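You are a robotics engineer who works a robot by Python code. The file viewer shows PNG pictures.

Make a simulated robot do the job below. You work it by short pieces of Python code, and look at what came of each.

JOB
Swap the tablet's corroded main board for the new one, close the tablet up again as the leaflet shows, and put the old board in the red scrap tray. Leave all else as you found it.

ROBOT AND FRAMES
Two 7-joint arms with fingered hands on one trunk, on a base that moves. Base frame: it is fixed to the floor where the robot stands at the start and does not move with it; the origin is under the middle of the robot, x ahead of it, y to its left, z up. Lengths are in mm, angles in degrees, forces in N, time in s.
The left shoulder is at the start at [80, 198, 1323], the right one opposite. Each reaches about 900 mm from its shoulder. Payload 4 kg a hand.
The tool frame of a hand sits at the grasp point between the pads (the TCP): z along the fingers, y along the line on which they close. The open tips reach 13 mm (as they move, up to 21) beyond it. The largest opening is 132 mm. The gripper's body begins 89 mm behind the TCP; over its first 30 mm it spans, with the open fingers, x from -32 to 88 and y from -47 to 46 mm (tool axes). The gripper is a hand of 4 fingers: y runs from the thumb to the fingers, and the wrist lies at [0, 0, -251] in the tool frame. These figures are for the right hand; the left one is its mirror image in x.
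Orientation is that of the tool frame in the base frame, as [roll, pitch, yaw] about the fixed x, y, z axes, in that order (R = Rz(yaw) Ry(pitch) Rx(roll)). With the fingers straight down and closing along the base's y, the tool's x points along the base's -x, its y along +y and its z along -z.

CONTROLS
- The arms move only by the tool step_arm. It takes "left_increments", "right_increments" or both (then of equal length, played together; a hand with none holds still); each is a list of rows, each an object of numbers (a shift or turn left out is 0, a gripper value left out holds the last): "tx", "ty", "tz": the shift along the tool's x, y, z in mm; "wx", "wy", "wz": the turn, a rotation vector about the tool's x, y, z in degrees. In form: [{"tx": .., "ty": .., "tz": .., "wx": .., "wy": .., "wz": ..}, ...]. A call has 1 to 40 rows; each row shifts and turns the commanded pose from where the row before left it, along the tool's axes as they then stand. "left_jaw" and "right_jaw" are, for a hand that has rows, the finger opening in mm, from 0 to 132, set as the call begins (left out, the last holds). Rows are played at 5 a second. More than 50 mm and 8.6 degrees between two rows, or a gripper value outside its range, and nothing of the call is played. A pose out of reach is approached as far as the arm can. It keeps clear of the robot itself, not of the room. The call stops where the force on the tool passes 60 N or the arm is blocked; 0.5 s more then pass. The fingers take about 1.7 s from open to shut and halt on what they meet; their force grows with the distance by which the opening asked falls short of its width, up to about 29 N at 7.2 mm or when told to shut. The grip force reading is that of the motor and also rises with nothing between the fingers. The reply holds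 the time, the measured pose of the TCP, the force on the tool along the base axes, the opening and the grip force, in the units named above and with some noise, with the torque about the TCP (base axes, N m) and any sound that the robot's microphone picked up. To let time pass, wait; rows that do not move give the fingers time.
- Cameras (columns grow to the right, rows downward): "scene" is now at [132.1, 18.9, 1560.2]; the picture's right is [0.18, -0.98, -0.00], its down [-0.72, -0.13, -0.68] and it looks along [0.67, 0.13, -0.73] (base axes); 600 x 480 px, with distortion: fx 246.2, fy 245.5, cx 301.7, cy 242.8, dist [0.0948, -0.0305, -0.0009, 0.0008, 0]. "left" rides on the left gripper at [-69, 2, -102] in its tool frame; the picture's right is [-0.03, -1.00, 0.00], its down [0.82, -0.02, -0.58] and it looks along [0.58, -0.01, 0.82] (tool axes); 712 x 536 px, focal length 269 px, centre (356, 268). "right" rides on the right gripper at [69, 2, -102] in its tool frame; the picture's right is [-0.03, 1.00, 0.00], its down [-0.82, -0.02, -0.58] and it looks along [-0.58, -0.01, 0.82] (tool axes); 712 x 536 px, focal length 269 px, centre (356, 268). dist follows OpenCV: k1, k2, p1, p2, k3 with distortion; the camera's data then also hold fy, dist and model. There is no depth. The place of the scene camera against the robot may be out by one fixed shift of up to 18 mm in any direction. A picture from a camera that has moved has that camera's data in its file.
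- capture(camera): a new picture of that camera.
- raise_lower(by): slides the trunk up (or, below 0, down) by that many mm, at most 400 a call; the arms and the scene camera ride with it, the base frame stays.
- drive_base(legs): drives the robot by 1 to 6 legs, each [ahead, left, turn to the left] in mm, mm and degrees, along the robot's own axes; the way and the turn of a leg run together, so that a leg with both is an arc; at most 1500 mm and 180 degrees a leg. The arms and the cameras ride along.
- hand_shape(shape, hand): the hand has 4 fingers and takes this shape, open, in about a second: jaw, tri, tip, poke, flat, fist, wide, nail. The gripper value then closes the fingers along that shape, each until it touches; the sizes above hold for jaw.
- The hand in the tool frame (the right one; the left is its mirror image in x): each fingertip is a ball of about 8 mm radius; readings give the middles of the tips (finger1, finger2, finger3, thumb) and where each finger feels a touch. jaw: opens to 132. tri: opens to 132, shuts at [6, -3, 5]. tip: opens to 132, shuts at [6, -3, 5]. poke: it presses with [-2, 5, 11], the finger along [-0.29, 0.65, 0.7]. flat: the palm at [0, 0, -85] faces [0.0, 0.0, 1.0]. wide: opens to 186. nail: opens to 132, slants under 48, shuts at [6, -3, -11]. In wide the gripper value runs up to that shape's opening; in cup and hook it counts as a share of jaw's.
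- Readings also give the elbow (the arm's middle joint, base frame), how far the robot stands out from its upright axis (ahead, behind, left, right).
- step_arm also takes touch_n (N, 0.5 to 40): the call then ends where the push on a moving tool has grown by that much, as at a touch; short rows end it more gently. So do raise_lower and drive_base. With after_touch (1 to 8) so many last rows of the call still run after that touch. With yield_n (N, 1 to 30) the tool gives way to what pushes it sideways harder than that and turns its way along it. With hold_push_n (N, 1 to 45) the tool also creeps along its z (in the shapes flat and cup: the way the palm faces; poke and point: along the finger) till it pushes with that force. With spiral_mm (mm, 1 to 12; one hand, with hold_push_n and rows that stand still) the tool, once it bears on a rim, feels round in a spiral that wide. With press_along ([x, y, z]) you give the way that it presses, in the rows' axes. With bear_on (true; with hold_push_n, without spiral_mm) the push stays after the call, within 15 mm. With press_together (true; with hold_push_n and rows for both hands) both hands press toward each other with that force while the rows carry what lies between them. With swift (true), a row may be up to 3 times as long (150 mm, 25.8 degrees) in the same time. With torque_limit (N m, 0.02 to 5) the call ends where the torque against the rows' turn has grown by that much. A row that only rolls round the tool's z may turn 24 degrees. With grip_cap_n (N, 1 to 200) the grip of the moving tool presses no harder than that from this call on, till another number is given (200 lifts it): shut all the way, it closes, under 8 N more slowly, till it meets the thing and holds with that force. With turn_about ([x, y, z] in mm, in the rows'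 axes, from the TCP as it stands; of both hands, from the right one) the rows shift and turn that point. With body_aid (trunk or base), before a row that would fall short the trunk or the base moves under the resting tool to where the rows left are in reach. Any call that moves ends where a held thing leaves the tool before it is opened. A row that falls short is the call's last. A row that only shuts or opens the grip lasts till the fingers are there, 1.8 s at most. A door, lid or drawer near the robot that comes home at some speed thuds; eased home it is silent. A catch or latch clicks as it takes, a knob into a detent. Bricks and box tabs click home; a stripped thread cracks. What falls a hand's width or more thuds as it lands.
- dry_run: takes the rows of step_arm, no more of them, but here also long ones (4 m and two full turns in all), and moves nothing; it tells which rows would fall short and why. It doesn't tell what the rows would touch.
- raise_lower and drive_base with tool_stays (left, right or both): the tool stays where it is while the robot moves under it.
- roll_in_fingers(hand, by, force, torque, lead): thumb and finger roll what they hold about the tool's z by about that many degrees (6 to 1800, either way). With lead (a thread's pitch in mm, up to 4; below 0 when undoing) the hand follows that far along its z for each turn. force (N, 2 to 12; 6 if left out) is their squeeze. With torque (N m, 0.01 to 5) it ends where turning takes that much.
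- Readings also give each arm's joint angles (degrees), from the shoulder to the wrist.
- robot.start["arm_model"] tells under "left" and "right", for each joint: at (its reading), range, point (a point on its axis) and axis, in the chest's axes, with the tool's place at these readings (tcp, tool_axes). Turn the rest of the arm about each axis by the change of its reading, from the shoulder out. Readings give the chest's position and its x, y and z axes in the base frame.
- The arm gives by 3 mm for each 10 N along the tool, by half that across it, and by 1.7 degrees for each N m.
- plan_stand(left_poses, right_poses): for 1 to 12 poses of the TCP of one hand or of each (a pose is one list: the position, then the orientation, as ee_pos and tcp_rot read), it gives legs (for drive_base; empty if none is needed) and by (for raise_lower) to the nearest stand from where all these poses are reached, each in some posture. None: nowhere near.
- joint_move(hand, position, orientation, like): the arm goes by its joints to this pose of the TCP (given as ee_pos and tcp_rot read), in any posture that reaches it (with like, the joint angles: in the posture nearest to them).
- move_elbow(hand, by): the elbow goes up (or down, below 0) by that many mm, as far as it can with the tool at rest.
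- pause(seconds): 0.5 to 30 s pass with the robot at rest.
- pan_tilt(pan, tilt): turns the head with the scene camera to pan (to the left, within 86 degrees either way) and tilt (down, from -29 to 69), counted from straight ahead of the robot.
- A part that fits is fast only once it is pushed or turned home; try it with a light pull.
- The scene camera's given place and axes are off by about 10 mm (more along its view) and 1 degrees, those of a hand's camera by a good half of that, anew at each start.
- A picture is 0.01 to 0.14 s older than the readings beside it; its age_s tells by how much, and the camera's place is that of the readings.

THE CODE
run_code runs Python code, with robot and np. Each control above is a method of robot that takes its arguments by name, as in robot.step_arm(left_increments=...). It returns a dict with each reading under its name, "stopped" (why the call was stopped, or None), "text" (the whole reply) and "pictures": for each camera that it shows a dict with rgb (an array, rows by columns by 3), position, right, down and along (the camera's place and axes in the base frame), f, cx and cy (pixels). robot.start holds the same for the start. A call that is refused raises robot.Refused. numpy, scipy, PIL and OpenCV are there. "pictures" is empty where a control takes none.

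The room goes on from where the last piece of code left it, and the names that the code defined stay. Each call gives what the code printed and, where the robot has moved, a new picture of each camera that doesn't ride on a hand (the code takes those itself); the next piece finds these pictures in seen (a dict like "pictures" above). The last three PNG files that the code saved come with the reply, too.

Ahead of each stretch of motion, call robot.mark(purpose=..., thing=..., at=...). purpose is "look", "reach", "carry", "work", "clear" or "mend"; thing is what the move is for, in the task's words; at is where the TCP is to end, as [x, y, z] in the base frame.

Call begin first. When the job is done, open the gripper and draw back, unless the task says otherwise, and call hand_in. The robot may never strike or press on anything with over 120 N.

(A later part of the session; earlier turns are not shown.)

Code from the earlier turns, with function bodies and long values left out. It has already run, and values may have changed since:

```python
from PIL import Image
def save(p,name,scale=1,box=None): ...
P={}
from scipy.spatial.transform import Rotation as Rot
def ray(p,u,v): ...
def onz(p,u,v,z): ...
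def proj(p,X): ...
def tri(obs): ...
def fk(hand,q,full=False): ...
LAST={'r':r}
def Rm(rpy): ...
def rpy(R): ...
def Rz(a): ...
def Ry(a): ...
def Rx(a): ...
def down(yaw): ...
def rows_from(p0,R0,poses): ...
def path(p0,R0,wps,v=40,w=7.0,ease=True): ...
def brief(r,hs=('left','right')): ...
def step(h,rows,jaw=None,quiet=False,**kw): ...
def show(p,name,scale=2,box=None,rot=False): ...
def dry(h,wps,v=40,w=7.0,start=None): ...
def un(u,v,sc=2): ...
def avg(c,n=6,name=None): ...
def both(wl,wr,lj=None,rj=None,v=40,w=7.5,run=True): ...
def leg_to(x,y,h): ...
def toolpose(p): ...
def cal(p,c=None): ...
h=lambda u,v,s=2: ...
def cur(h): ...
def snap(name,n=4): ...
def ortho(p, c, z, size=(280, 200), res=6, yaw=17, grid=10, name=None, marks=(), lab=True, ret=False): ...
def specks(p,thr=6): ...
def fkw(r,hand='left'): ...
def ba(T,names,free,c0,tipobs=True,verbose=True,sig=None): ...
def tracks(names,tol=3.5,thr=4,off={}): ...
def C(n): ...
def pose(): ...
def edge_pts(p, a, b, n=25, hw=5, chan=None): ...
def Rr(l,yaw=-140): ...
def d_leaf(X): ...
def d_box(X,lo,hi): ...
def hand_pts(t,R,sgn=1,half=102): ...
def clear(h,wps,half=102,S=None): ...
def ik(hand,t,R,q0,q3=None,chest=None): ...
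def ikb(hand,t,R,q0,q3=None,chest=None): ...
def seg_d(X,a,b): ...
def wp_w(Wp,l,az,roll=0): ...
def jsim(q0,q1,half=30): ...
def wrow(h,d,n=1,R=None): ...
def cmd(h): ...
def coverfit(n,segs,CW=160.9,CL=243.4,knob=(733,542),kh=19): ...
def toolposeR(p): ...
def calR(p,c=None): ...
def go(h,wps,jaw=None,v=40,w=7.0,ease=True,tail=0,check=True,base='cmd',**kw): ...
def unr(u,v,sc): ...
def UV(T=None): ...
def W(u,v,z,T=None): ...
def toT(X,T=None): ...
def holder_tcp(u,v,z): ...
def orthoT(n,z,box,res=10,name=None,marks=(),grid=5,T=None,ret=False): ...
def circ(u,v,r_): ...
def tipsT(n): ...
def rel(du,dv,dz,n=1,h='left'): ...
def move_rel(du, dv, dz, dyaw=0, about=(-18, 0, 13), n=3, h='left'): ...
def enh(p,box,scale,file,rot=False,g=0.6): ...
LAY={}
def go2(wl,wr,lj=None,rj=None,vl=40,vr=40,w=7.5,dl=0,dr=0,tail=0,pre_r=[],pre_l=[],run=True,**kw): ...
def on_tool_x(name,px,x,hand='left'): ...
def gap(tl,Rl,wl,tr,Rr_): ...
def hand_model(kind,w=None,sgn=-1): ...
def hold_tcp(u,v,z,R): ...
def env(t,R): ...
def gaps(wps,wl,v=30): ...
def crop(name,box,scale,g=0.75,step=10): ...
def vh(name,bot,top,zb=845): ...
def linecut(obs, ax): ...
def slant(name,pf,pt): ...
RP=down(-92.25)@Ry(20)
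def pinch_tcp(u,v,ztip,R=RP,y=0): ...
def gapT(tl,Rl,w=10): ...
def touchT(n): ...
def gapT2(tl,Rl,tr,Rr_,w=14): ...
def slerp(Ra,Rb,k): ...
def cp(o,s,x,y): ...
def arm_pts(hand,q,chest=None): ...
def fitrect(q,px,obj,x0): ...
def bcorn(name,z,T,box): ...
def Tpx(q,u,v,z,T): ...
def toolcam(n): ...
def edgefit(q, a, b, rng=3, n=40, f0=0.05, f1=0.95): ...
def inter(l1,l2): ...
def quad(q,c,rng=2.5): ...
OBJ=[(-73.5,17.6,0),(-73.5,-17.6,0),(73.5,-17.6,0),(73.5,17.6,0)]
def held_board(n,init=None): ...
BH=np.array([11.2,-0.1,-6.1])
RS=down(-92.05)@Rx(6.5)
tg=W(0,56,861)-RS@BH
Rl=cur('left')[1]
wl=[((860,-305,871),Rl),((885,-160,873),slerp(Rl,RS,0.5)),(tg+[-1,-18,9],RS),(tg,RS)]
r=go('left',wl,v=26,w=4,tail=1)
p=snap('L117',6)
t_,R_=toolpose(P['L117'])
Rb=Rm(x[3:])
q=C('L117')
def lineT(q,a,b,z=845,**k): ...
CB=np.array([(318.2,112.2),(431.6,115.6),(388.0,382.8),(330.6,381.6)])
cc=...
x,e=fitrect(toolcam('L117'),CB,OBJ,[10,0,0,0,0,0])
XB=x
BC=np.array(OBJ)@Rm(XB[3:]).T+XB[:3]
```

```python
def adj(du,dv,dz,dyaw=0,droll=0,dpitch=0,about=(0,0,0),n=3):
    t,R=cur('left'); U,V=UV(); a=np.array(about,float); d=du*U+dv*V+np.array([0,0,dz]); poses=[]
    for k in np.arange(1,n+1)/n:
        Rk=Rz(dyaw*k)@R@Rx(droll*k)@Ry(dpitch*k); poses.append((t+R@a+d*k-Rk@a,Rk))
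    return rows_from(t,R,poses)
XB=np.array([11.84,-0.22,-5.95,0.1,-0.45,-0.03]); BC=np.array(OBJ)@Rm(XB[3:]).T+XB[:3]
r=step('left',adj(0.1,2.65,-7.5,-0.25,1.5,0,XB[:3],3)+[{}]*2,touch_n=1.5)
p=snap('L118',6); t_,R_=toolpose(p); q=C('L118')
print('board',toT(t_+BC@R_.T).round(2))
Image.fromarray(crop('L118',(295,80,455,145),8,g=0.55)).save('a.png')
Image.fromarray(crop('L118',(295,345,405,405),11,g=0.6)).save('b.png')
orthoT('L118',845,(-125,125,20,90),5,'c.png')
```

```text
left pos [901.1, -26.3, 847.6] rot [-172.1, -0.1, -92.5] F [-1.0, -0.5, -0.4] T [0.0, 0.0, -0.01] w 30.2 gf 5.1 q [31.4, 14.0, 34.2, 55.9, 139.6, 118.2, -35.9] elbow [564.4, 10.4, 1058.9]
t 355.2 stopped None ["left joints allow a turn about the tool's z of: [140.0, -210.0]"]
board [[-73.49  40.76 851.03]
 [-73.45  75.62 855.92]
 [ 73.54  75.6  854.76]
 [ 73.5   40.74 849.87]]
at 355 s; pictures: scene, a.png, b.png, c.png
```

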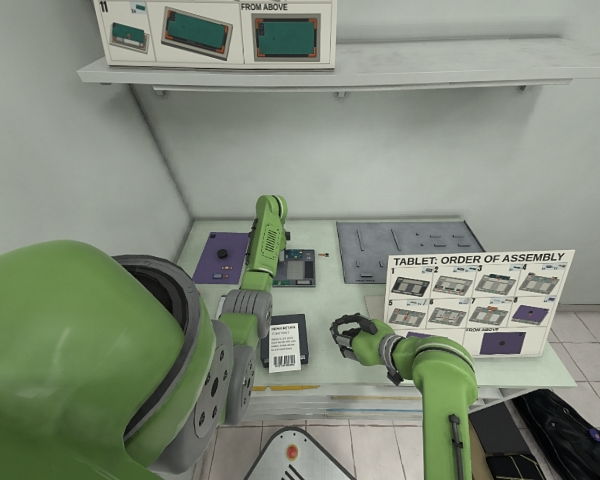

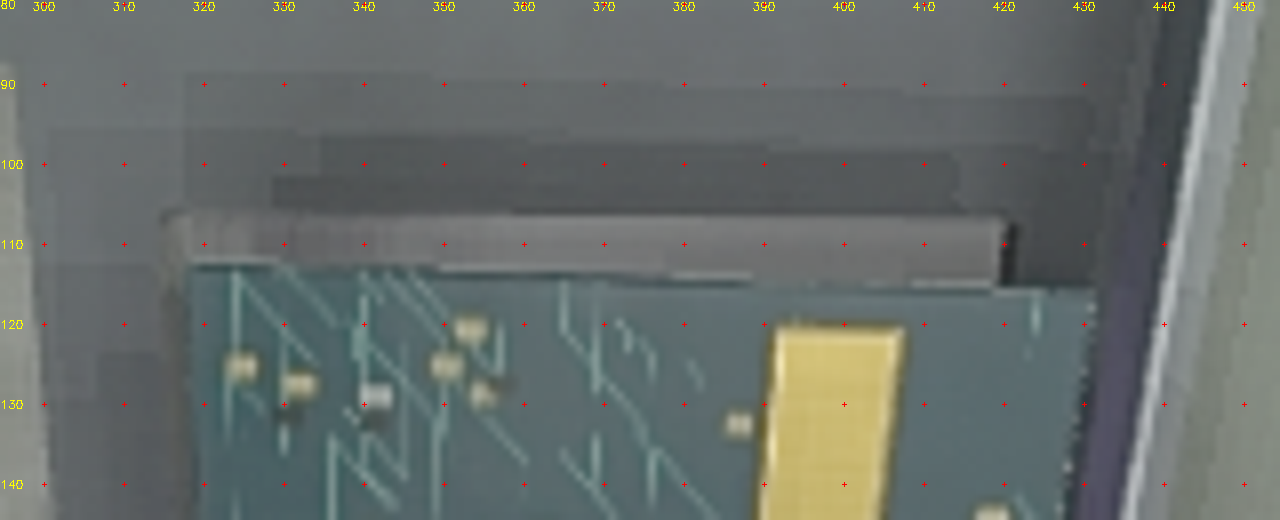

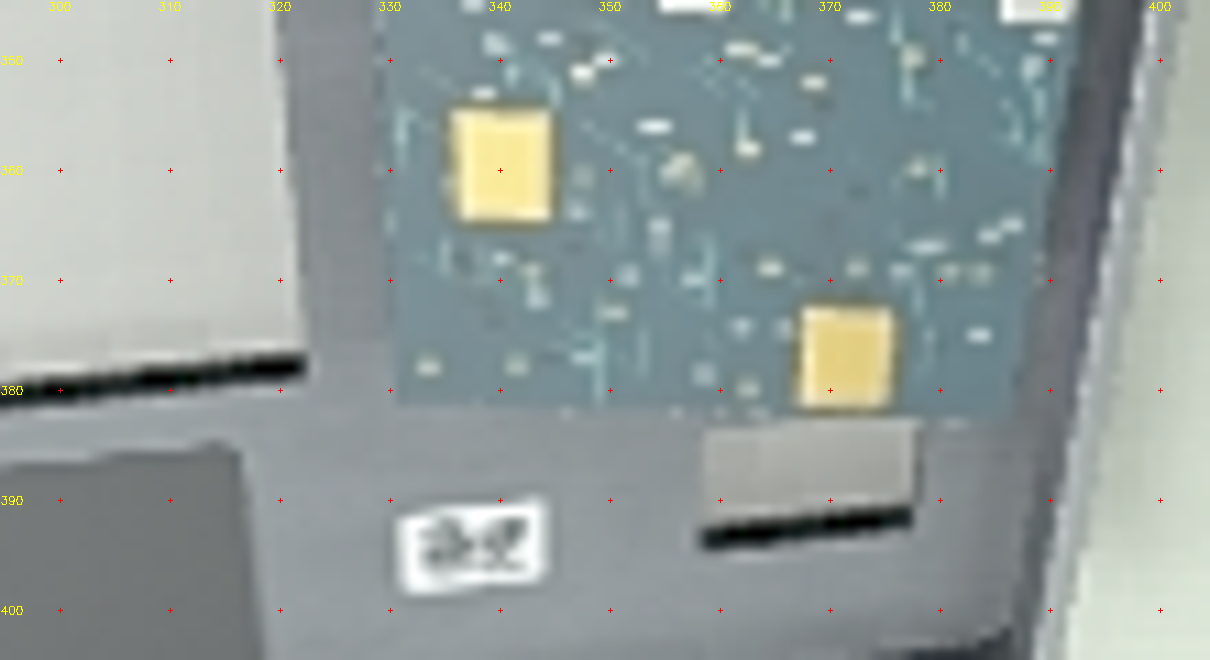

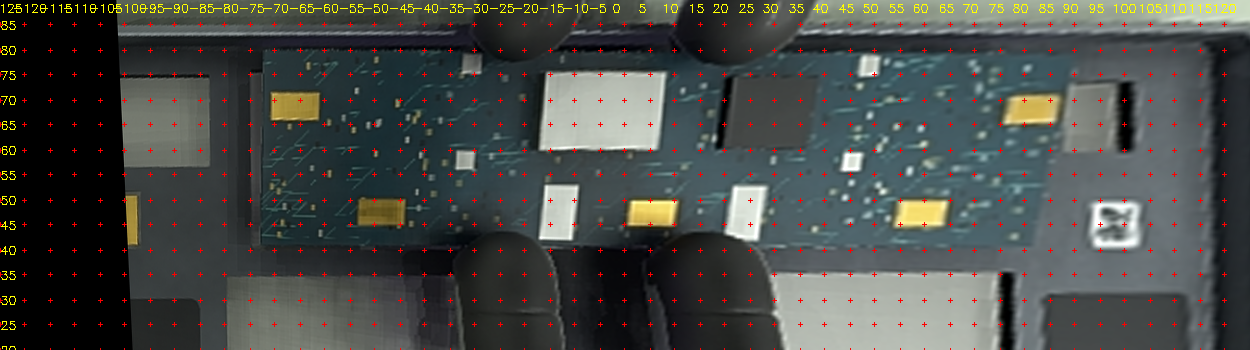

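```python
for z in (844,845):
    print(z,'pocket',toT(np.array([onz(q,314.6,105.7,z),onz(q,421.5,107.4,z)]))[:,:2].round(2).tolist(),'batR',toT(onz(q,322.3,378.7,z))[:2].round(2))
    print('  end',lineT(q,(322,105.8),(418,107.2),z,rng=1.5).tolist(),'batL far',lineT(q,(296.6,90),(305,215),z,rng=2.5).tolist(),'batR far',lineT(q,(319.5,343),(322,376),z,rng=2).tolist())
print('board edge near', toT(np.array([onz(q,*k,851) for k in edgefit(q,(318.2,112.2),(330.6,381.6),1.2)])).round(2))
```

```text
844 pocket [[-74.72, 40.05], [-74.76, 76.26]] batR [79.05 35.41]
  end [[-74.72, 42.45], [-74.8, 75.02]] batL far [[-78.87, 34.6], [-36.59, 34.83]] batR far [[43.21, 35.47], [76.0, 35.36]]
845 pocket [[-74.79, 40.05], [-74.84, 75.91]] batR [77.48 35.46]
  end [[-74.8, 42.42], [-74.88, 74.68]] batL far [[-78.91, 34.65], [-37.03, 34.88]] batR far [[41.99, 35.51], [74.46, 35.41]]
board edge near [[-73.55  40.96 851.  ]
 [ 72.05  40.65 851.  ]]
at 355 s; pictures: none, as the robot has not moved
```

```python
r=step('left',adj(-0.6,0.3,-1.0,0.35,0,0,XB[:3],1)+rel(0,0,-6,6),touch_n=1.5)
print(r.get('left_touch'))
p=snap('L119',6); t_,R_=toolpose(p); q=C('L119')
qq=toolcam('L119'); cc=quad(qq,CB,1.2); x,e=fitrect(qq,cc,OBJ,[10,0,0,0,0,0]); print(cc.round(1).tolist(),x.round(2),round(e,2))
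print('board',toT(t_+BC@R_.T).round(2))
Image.fromarray(crop('L119',(290,80,450,145),8,g=0.55)).save('a.png')
Image.fromarray(crop('L119',(295,345,405,405),11,g=0.6)).save('b.png')
```

```text
left pos [903.2, -24.9, 844.5] rot [-172.2, -0.1, -91.8] F [0.1, -0.6, 0.6] T [-0.01, 0.05, -0.03] w 30.2 gf 5.0 q [31.4, 14.6, 33.4, 55.4, 139.9, 117.5, -35.0] elbow [566.1, 12.5, 1060.7]
t 356.7 stopped stopped in row 5 (left hand): the force on the tool changed by as much as was asked; the commanded pose now lies on the row's line, as far along as the tool got ["left joints allow a turn about the tool's z of: [140.0, -210.0]", "stopped in row 5 (left hand): the force on the tool changed by as much as was asked; the commanded pose now lies on the row's line, as far along as the tool got"]
[[-16.8, 18.2, -5.7], [20.7, 18.2, -5.5], [18.8, -17.3, -5.1], [-17.9, -17.6, -4.7]]
[[318.0, 112.2], [432.0, 115.9], [386.6, 382.4], [330.3, 381.3]] [11.79 -0.27 -5.92 -0.26 -0.44  0.11] 0.19
board [[-74.35  41.33 849.43]
 [-74.65  76.2  854.26]
 [ 72.34  77.62 853.01]
 [ 72.64  42.75 848.18]]
at 357 s; pictures: scene, a.png, b.png
```

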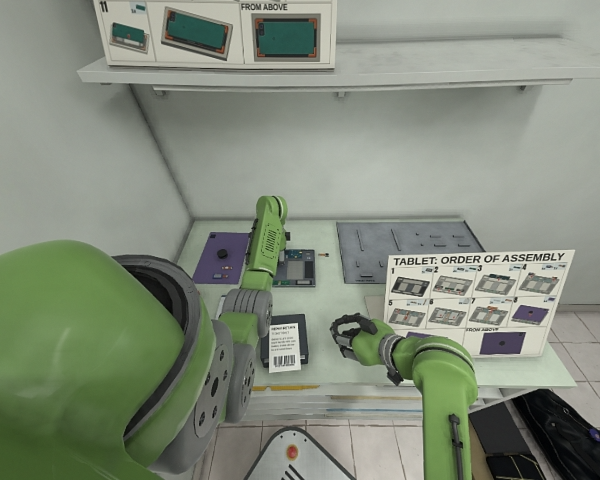

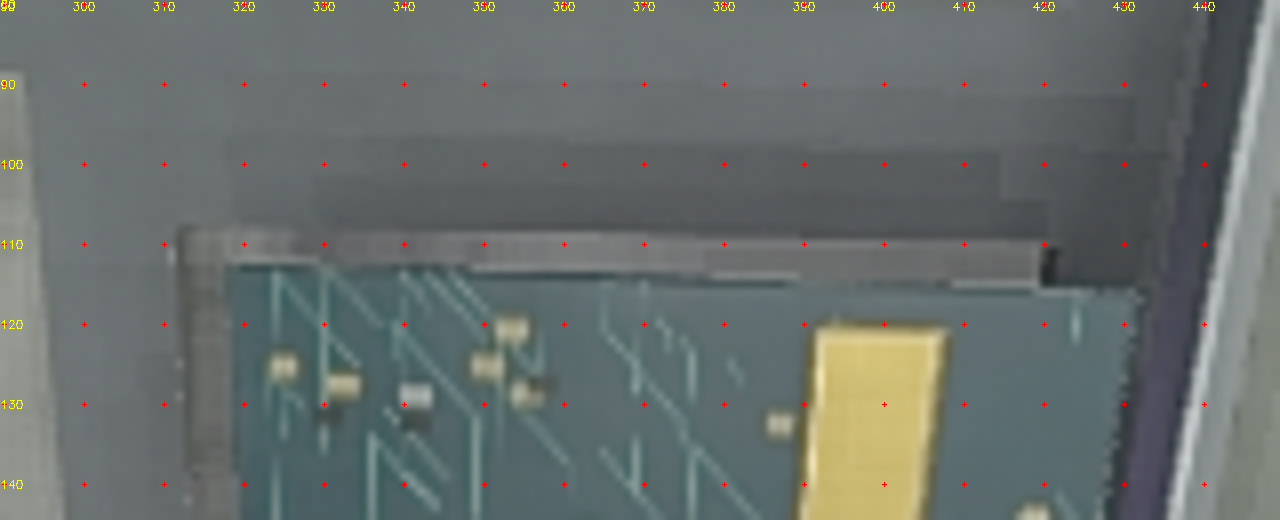

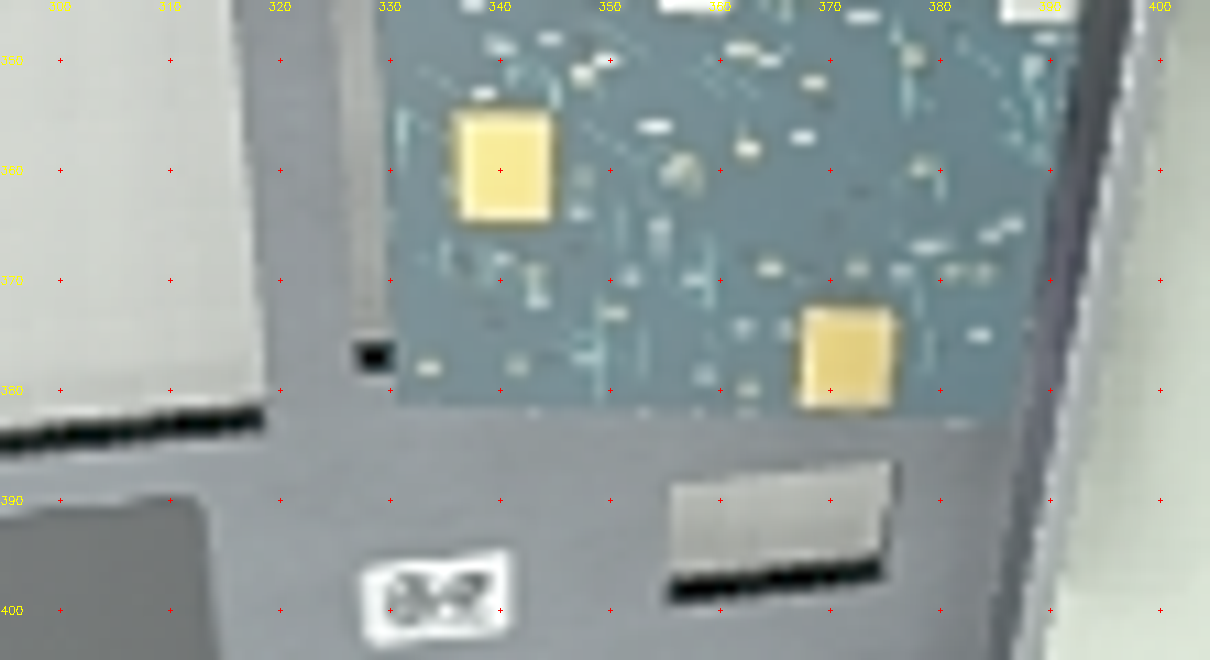

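```python
pk=toT(np.array([onz(q,311.8,107.9,845),onz(q,421.7,110.0,845),onz(q,326.8,378.4,845)])); print(pk.round(2))
bd=toT(t_+BC@R_.T)
print('near gap -u',bd[0,1]-pk[0,1],'near gap +u',bd[3,1]-pk[2,1],'end gap',bd[0,0]-pk[0,0],'far',pk[1,1]-bd[1,1])
dv=-((bd[0,1]-pk[0,1])+(bd[3,1]-pk[2,1]))/2+0.65
r=step('left',adj(0,dv,0.2,0,0,0,XB[:3],2)+[{}]*2)
p=snap('L120',6); t_,R_=toolpose(p); q=C('L120')
print(dv,'board',toT(t_+BC@R_.T).round(2))
Image.fromarray(crop('L120',(290,80,450,145),8,g=0.55)).save('a.png')
Image.fromarray(crop('L120',(295,345,405,405),11,g=0.6)).save('b.png')
```

```text
[[-75.15  39.68 845.  ]
 [-75.42  76.08 845.  ]
 [ 74.16  40.41 845.  ]]
near gap -u 1.6494258590415143 near gap +u 2.348745281596514 end gap 0.7938583934511882 far -0.11579383161955548
left pos [901.0, -25.8, 845.8] rot [-172.2, 0.0, -91.8] F [0.0, 0.0, -0.3] T [0.03, 0.01, 0.03] w 29.7 gf 4.9 q [31.3, 14.1, 33.7, 55.8, 139.7, 117.8, -35.1] elbow [565.8, 10.5, 1060.6]
t 357.6 stopped None ["left joints allow a turn about the tool's z of: [140.0, -210.0]"]
-1.3490855703190143 board [[-74.48  38.98 848.83]
 [-74.67  73.85 853.66]
 [ 72.33  74.8  852.55]
 [ 72.51  39.93 847.73]]
at 358 s; pictures: scene, a.png, b.png
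```

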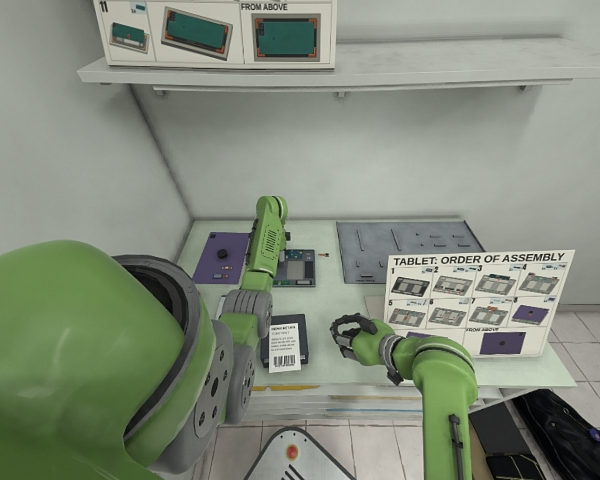

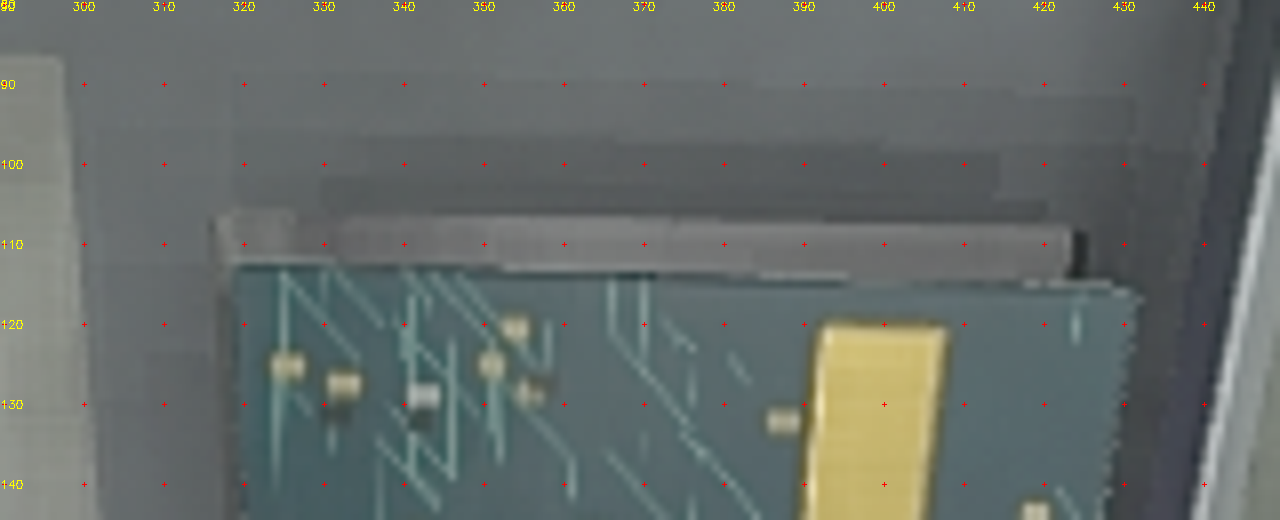

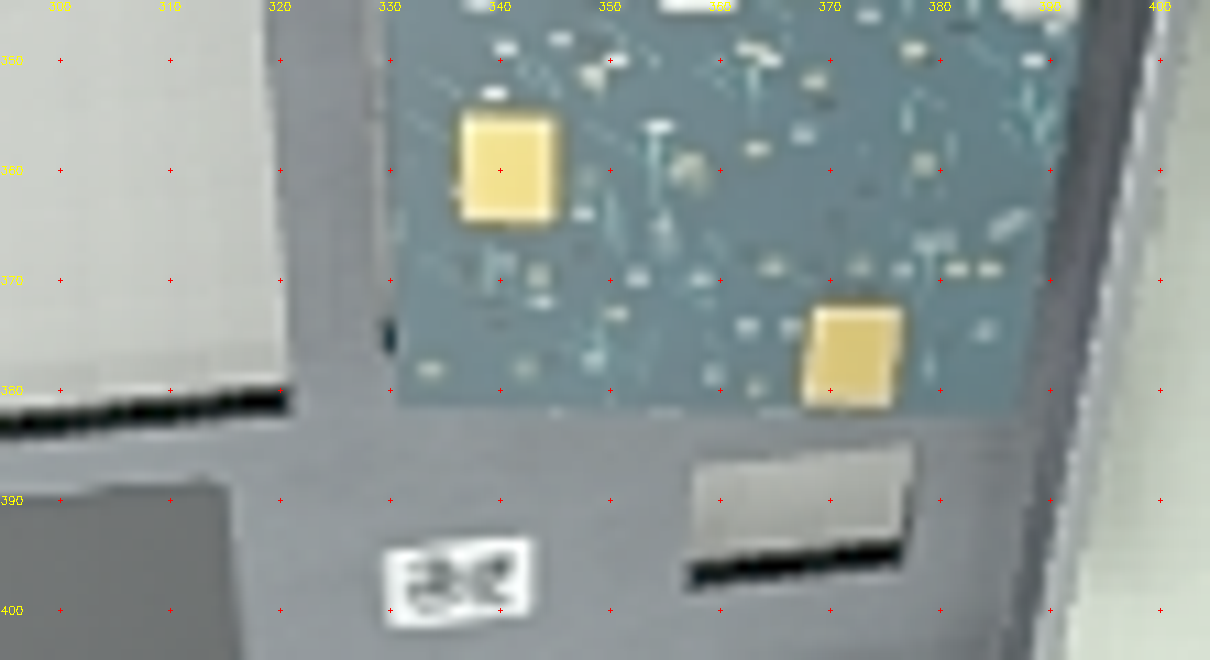

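```python
pk=toT(np.array([onz(q,316.3,106.0,845),onz(q,425.5,108.2,845),onz(q,329.4,376.6,845)])); print(pk.round(2))
bd=toT(t_+BC@R_.T); eg=bd[0,0]-pk[0,0]; print('end gap',eg,bd[1,0]-pk[1,0],'near',bd[0,1]-pk[0,1],bd[3,1]-pk[2,1])
r=step('left',adj(-0.75,0,0,0,0,0,XB[:3],1)+[{}]*2)
p=snap('L121',6); t_,R_=toolpose(p); q=C('L121')
Image.fromarray(crop('L121',(290,80,450,145),8,g=0.55)).save('a.png')
Image.fromarray(crop('L121',(295,345,405,405),11,g=0.6)).save('b.png')
```

```text
[[-75.87  38.78 845.  ]
 [-76.02  74.74 845.  ]
 [ 71.63  39.27 845.  ]]
end gap 1.3935494738548329 1.357126719371692 near 0.19982076199293175 0.658022709816926
left pos [901.7, -25.2, 844.6] rot [-172.1, 0.0, -91.9] F [-1.1, -0.5, -0.4] T [0.02, -0.01, 0.02] w 29.3 gf 4.9 q [31.4, 13.9, 33.8, 55.9, 139.7, 117.9, -35.2] elbow [561.5, 10.6, 1057.5]
t 358.3 stopped None ["left joints allow a turn about the tool's z of: [140.0, -210.0]"]
at 358 s; pictures: scene, a.png, b.png
```

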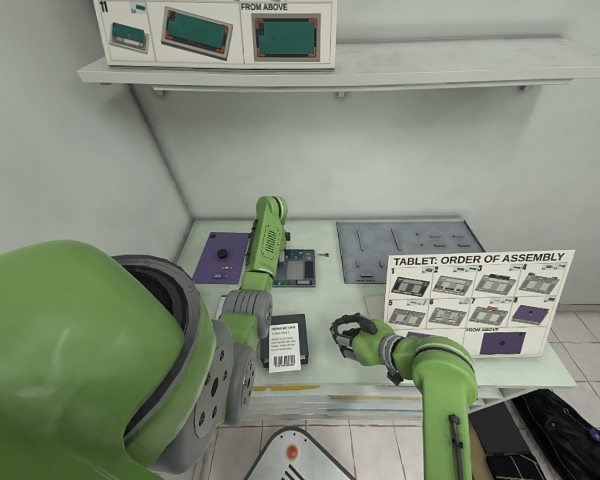

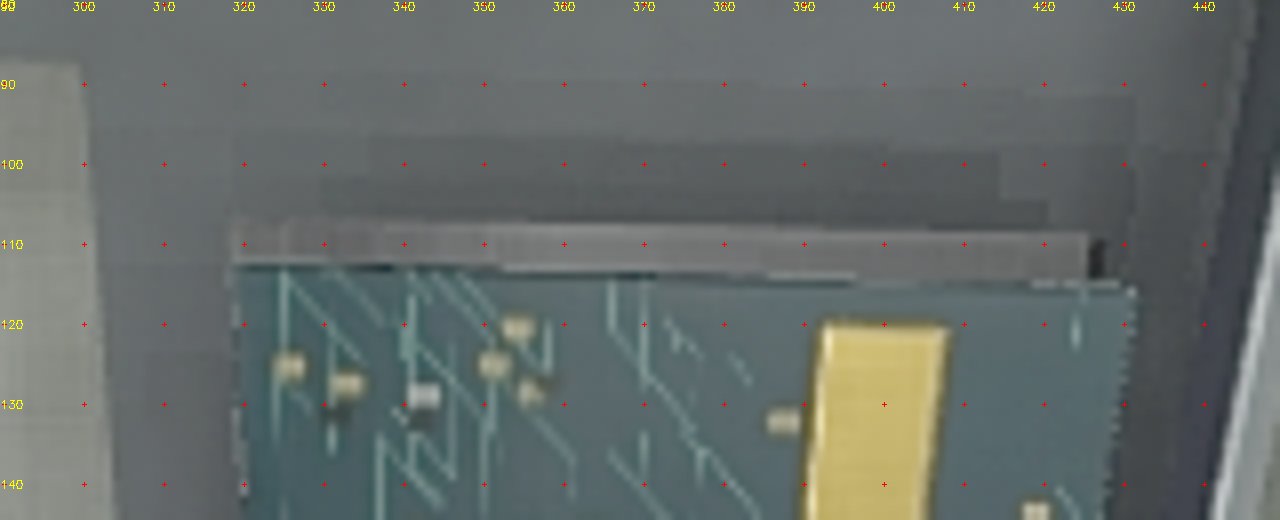

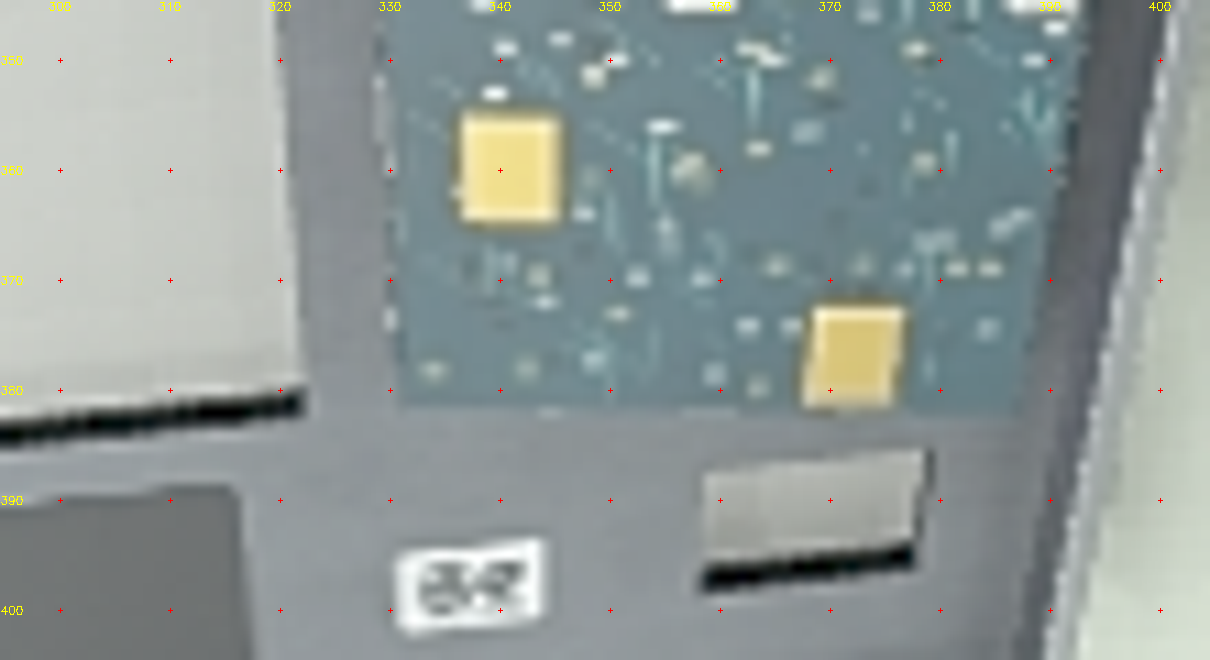

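```python
r=step('left',adj(-0.35,0.6,0,0,0,0,XB[:3],1)+[{}]*1)
p=snap('L122',6); t_,R_=toolpose(p); q=C('L122')
Image.fromarray(crop('L122',(290,80,450,145),8,g=0.55)).save('a.png')
Image.fromarray(crop('L122',(295,345,405,405),11,g=0.6)).save('b.png')
```

```text
left pos [902.1, -23.5, 843.9] rot [-172.1, -0.1, -91.9] F [-0.5, 0.5, -0.3] T [-0.02, 0.01, -0.08] w 29.3 gf 5.1 q [31.5, 14.0, 33.8, 55.9, 139.8, 117.8, -35.3] elbow [561.5, 10.6, 1057.5]
t 358.8 stopped None ["left joints allow a turn about the tool's z of: [140.0, -210.0]"]
at 359 s; pictures: scene, a.png, b.png
```

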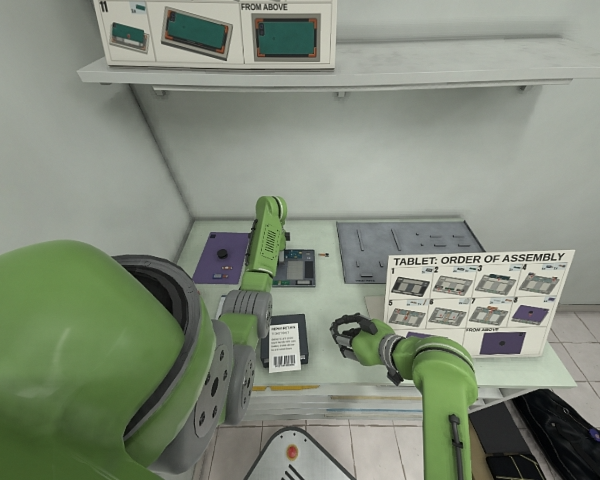

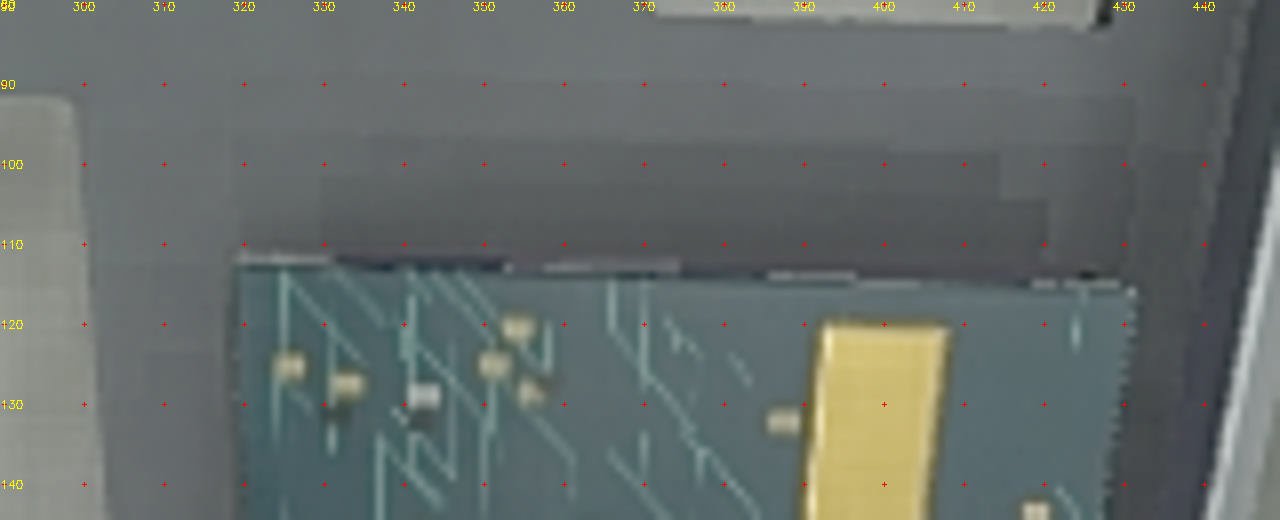

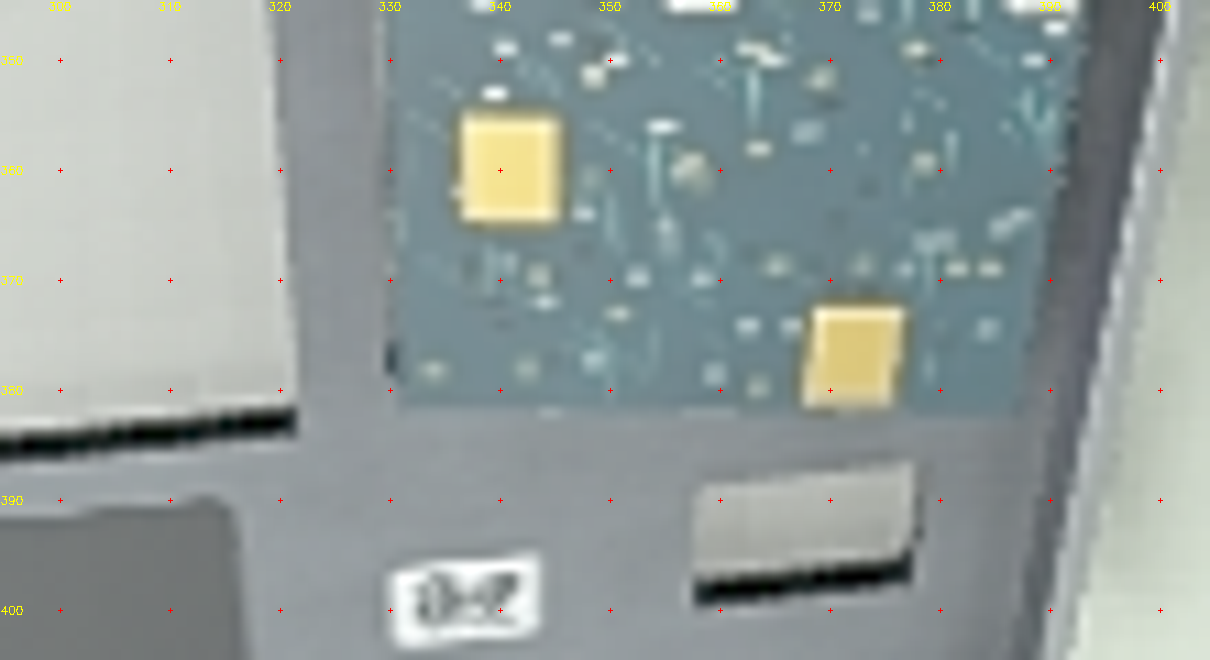

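```python
r=step('left',adj(0.85,0.3,0,0,0,0,XB[:3],1)+[{}]*1)
p=snap('L123',3)
Image.fromarray(crop('L123',(290,80,450,145),8,g=0.55)).save('a.png')
robot.mark(purpose='clear',thing='new main board',at=(cmd('left')+[0,0,10]).round().tolist())
r=step('left',[{},{}]+rel(0,0,1.5)+rel(0,0,3)+rel(0,0,6)+[{}],jaw=37)
p=snap('L124',6); t_,R_=toolpose(p); q=C('L124')
show(p,'b.png',1.6)
orthoT('L124',845,(-90,90,25,85),7.5,'c.png')
```

```text
left pos [901.9, -24.0, 845.8] rot [-172.1, 0.0, -91.8] F [0.8, 0.3, 0.3] T [0.05, 0.06, -0.02] w 29.3 gf 5.5 q [31.4, 14.1, 33.7, 55.8, 139.8, 117.7, -35.1] elbow [561.5, 10.6, 1057.5]
t 359.3 stopped None ["left joints allow a turn about the tool's z of: [140.0, -210.0]"]
left pos [901.2, -23.1, 855.4] rot [-172.1, 0.0, -91.8] F [-0.3, -1.1, -0.3] T [0.01, -0.02, 0.03] w 36.4 gf 0.0 q [31.5, 13.8, 35.2, 56.1, 138.5, 120.0, -36.5] elbow [567.0, 10.0, 1060.2]
t 361.7 stopped None ["left joints allow a turn about the tool's z of: [140.0, -210.0]"]
at 362 s; pictures: scene, a.png, b.png, c.png
```

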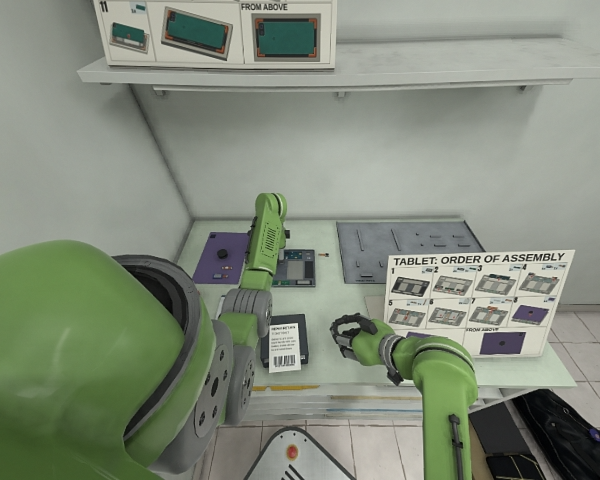

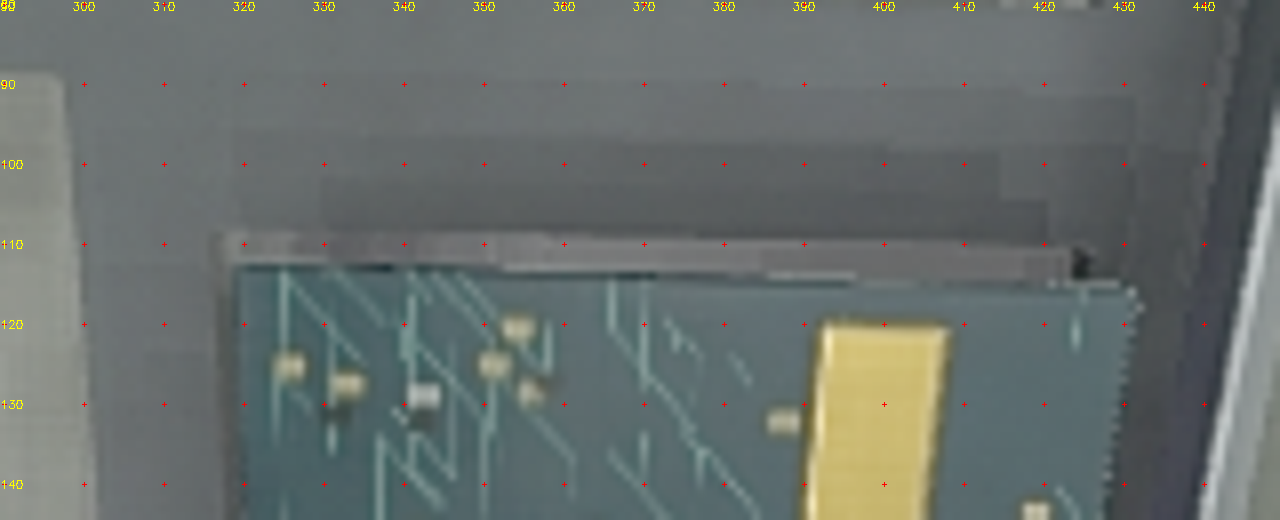

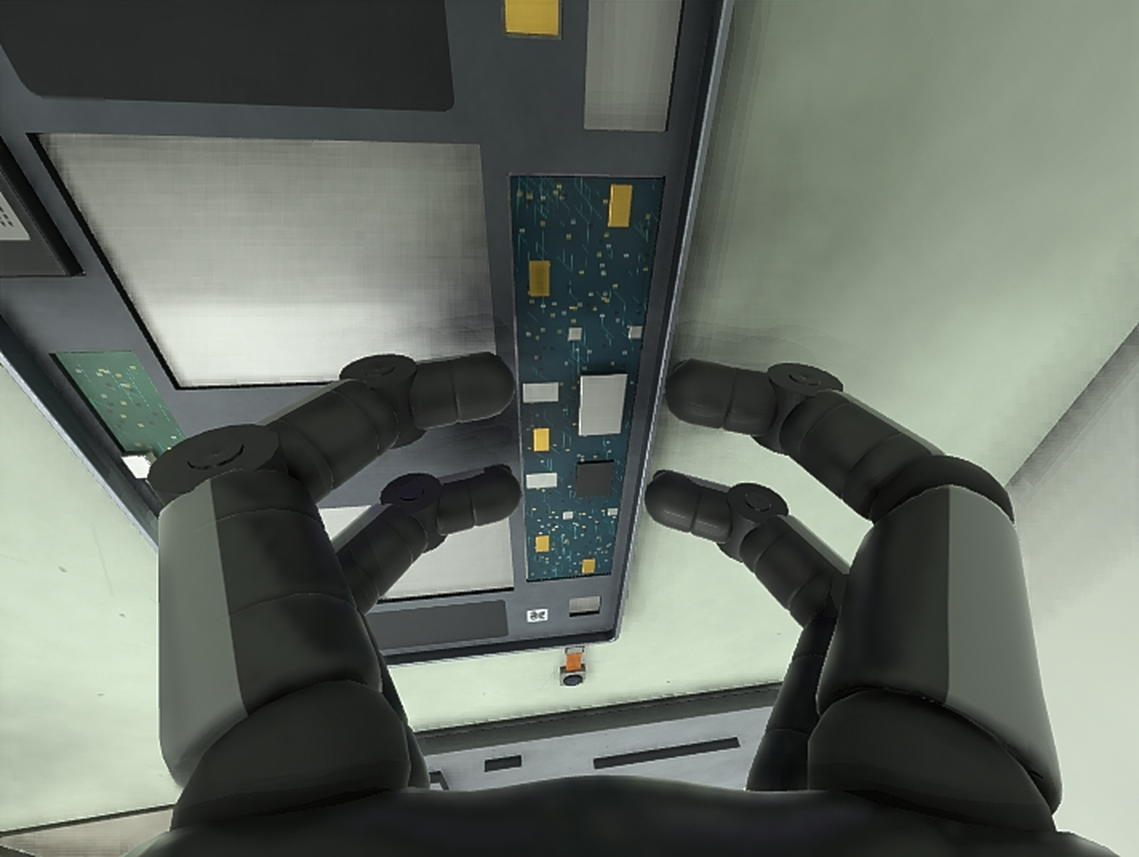

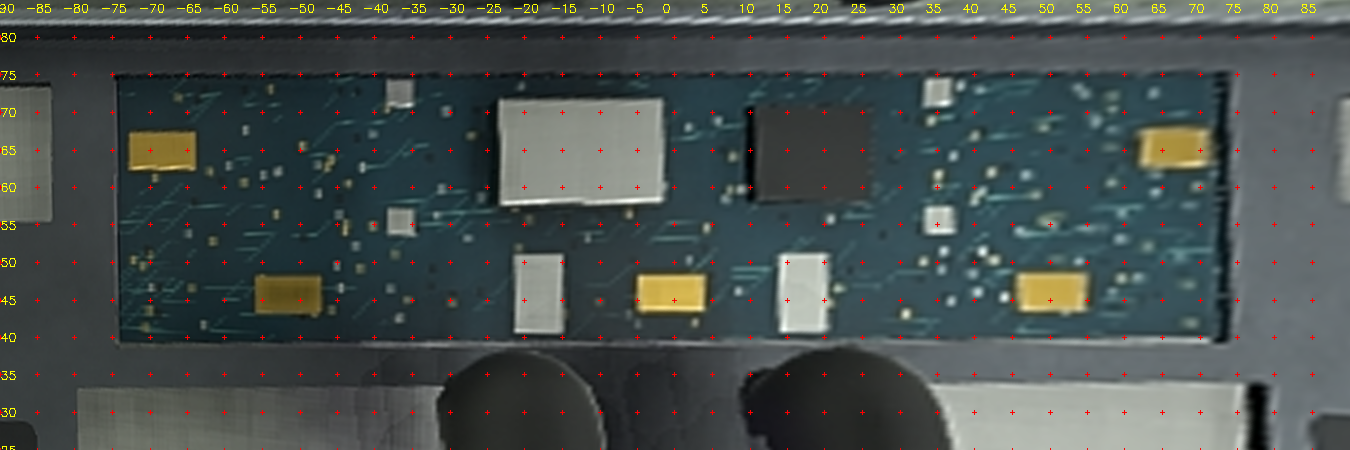

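```python
robot.mark(purpose='work',thing='new main board',at=W(2,64,845).round().tolist())
RQ=down(-92.0)@Ry(-1.5)
r=go('left',[(W(0,62,855),slerp(cur('left')[1],RQ,0.8)),(W(2,64,849),RQ)],jaw=0,v=8,w=3,grip_cap_n=6)
r=step('left',[{}]*7,hold_push_n=12)
print(r.get('left_touch'),r['left_fingertips'])
p=snap('L125',4); print(tipsT('L125').round(1),touchT('L125'))
orthoT('L125',845,(-90,90,25,85),7.5,'c.png')
```

```text
left pos [907.4, -40.3, 848.8] rot [-179.6, 1.2, -91.8] F [-0.8, -0.8, -0.2] T [-0.02, 0.03, 0.02] w 5.8 gf 0.0 q [29.6, 24.5, 30.3, 44.6, 136.1, 122.9, -36.5] elbow [599.1, -0.4, 1085.0]
t 363.2 stopped None ["left joints allow a turn about the tool's z of: [140.0, -210.0]"]
left pos [908.9, -39.7, 844.0] rot [-178.7, 1.0, -91.8] F [-1.2, 1.3, 14.0] T [-0.16, -0.24, 0.04] w 0.0 gf 5.5 q [29.7, 24.8, 29.0, 45.0, 137.6, 120.6, -35.1] elbow [598.6, 1.7, 1086.3]
t 364.8 stopped None ["left joints allow a turn about the tool's z of: [140.0, -210.0]"]
[None, None, [18.5, -7.7, -6.7], None] [[-18.4, 4.8, -10.3], [18.2, 6.5, -9.0], [17.8, -5.1, -12.8], [-18.4, -6.7, -11.2]]
[[-17.4  60.6 854.1]
 [ 19.2  59.2 852.1]
 [ 18.8  70.7 856.2]
 [-17.4  72.1 855.3]] [None, None, [19.4, 73.5, 850.2], None]
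at 365 s; pictures: scene, c.png
```

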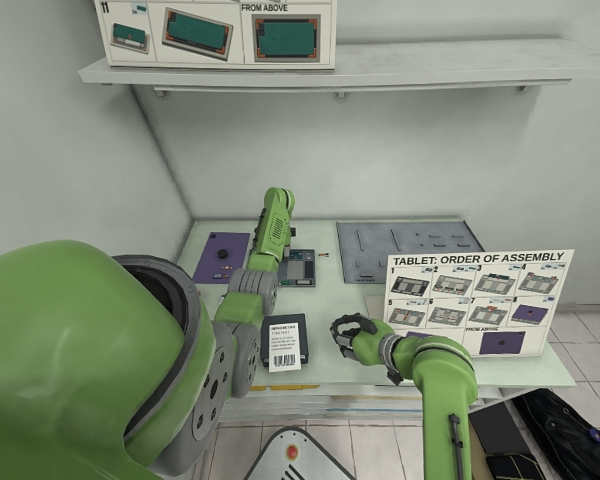

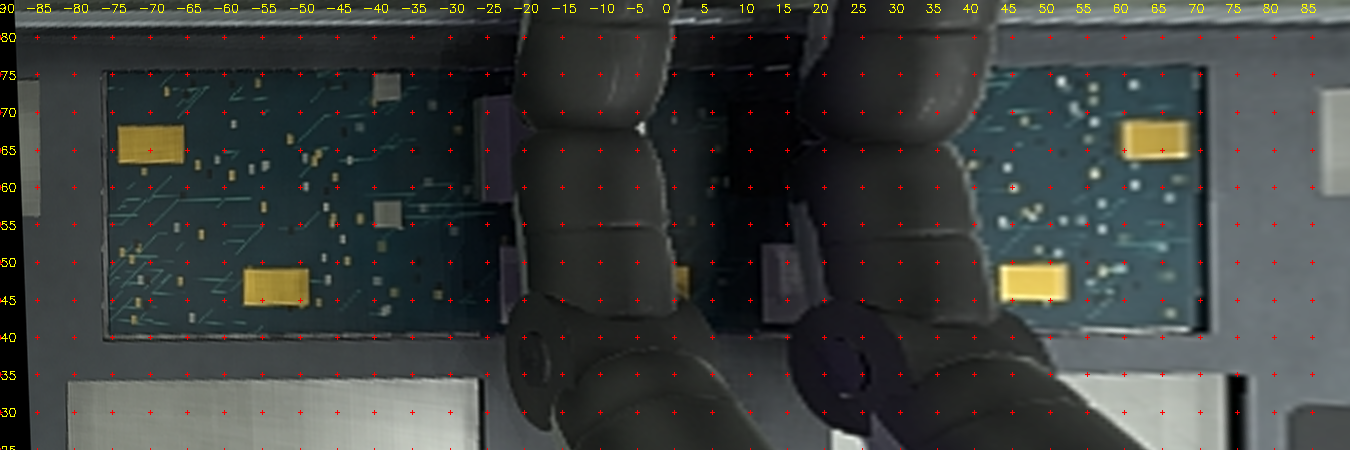

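```python
RQ=down(-92.0)@Rx(3)
c=cmd('left')
r=go('left',[(W(1,62,849),down(-92.0)@Rx(1)),(W(0,52,849),RQ),(W(0,50,846.5),RQ)],v=7,w=3)
r=step('left',[{}]*7,hold_push_n=12)
print(r.get('left_touch'),r['left_fingertips'])
p=snap('L126',4); print(tipsT('L126').round(1),touchT('L126'))
orthoT('L126',845,(-90,90,25,85),7.5,'c.png')
```

```text
left pos [894.1, -36.9, 847.1] rot [-178.4, 0.4, -92.1] F [0.3, -0.7, -0.5] T [0.0, 0.01, 0.0] w 0.0 gf 5.9 q [30.0, 18.7, 33.5, 49.4, 136.2, 123.9, -37.6] elbow [579.8, 4.2, 1071.7]
t 366.5 stopped None ["left joints allow a turn about the tool's z of: [140.0, -210.0]"]
left pos [894.8, -35.9, 841.9] rot [-177.6, 0.4, -92.2] F [-2.0, 0.9, 12.5] T [0.01, -0.06, 0.03] w 0.0 gf 6.0 q [30.0, 19.2, 32.1, 49.4, 137.3, 121.9, -36.4] elbow [581.5, 2.9, 1069.4]
t 368.0 stopped None ["left joints allow a turn about the tool's z of: [140.0, -210.0]"]
[None, None, [18.1, -29.8, -7.3], None] [[-18.4, 4.8, -10.3], [18.2, 6.5, -9.0], [17.8, -4.7, -11.1], [-18.4, -5.7, -11.5]]
[[-19.7  47.3 853.4]
 [ 16.9  45.7 851.7]
 [ 16.5  56.8 854.3]
 [-19.7  57.7 855. ]] [None, None, [16.7, 82.1, 851.5], None]
at 368 s; pictures: scene, c.png
```

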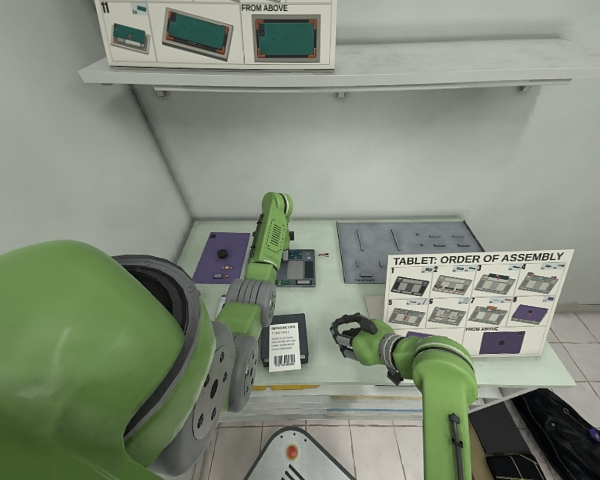

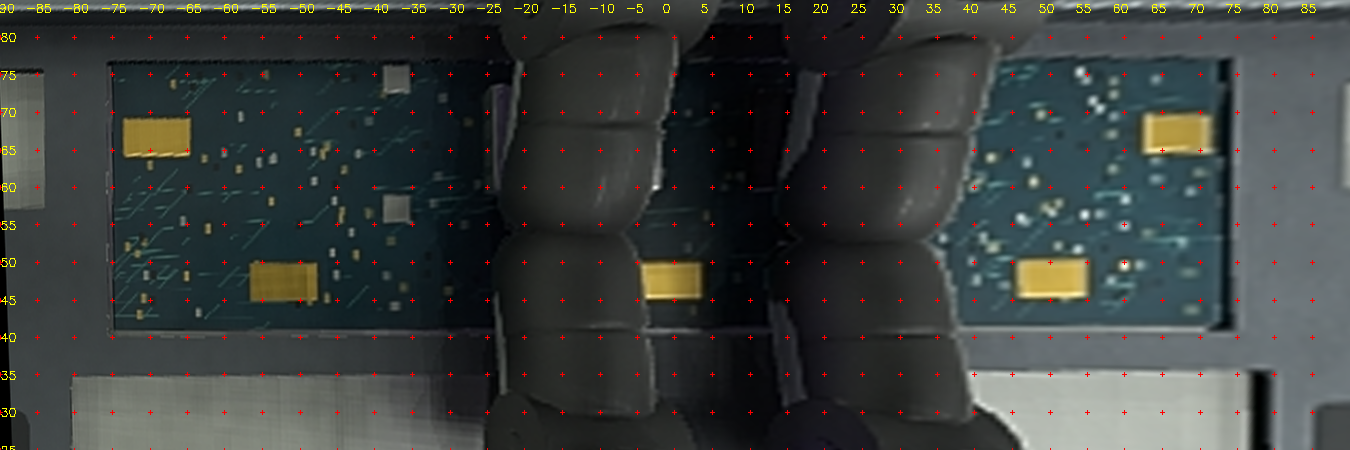

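```python
tc,Rc=LAY['cam']; print(tc,Rot.from_matrix(Rc).as_euler('xyz',degrees=True))
Rc=RP@Rx(1.5)
robot.mark(purpose='reach',thing='camera module',at=tc.round().tolist())
r=go('left',[(W(0,50,856),RQ),(W(14,52,884),slerp(RQ,Rc,0.25))],v=16,w=5)
r=robot.hand_shape(shape='tip',hand='left'); LAST['r']=r
wl=[((897,-130,896),slerp(RQ,Rc,0.8)),(tc+[-1,10,22],Rc),(tc+[0,0,11],Rc)]
print(dry('left',wl+[(tc-[0,0,6],Rc)],v=28,w=5))
r=go('left',wl,jaw=15,v=26,w=5,tail=1)
p=snap('L127',5); enh(p,(260,100,480,380),4,'a.png')
TC=dict(c=np.array([897.5,-205,0]),yaw=-2.25)
for n,f in(('L127','b.png'),('L95','c.png')):
    t_,R_=toolpose(P[n]); print(n,t_.round(1),toT(t_+P[n]['tips']@R_.T,TC).round(1)[[0,3]].tolist()); orthoT(n,844.3,(-45,20,-22,22),16,f,T=TC)
```

```text
[ 896.98 -219.8   864.8 ] [-178.6   -20.28  -92.35]
left pos [895.6, -51.0, 883.7] rot [-178.0, -5.0, -91.9] F [1.1, -0.6, -0.4] T [0.01, 0.01, -0.01] w 0.0 gf 6.2 q [31.1, 18.3, 37.7, 50.5, 137.5, 130.8, -41.4] elbow [583.8, 5.2, 1084.1]
t 369.5 stopped None ["left joints allow a turn about the tool's z of: [140.0, -220.0]"]
(9, 'every row is in reach')
left pos [900.3, -218.4, 873.2] rot [-178.5, -20.1, -92.4] F [0.6, 0.7, 1.1] T [0.03, -0.02, 0.01] w 17.8 gf 4.1 q [20.4, 29.7, 23.2, 47.8, 161.2, 114.4, -20.2] elbow [602.0, -40.9, 1085.9]
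t 373.1 stopped None ["left joints allow a turn about the tool's z of: [150.0, -190.0]"]
L127 [ 900.2 -219.2  874.7] [[-1.2, -8.8, 865.3], [-2.0, 18.4, 865.5]]
L95 [ 897.2 -219.5  864.6] [[-0.9, -6.9, 852.0], [-0.9, 6.2, 852.8]]
at 373 s; pictures: scene, a.png, b.png, c.png
```

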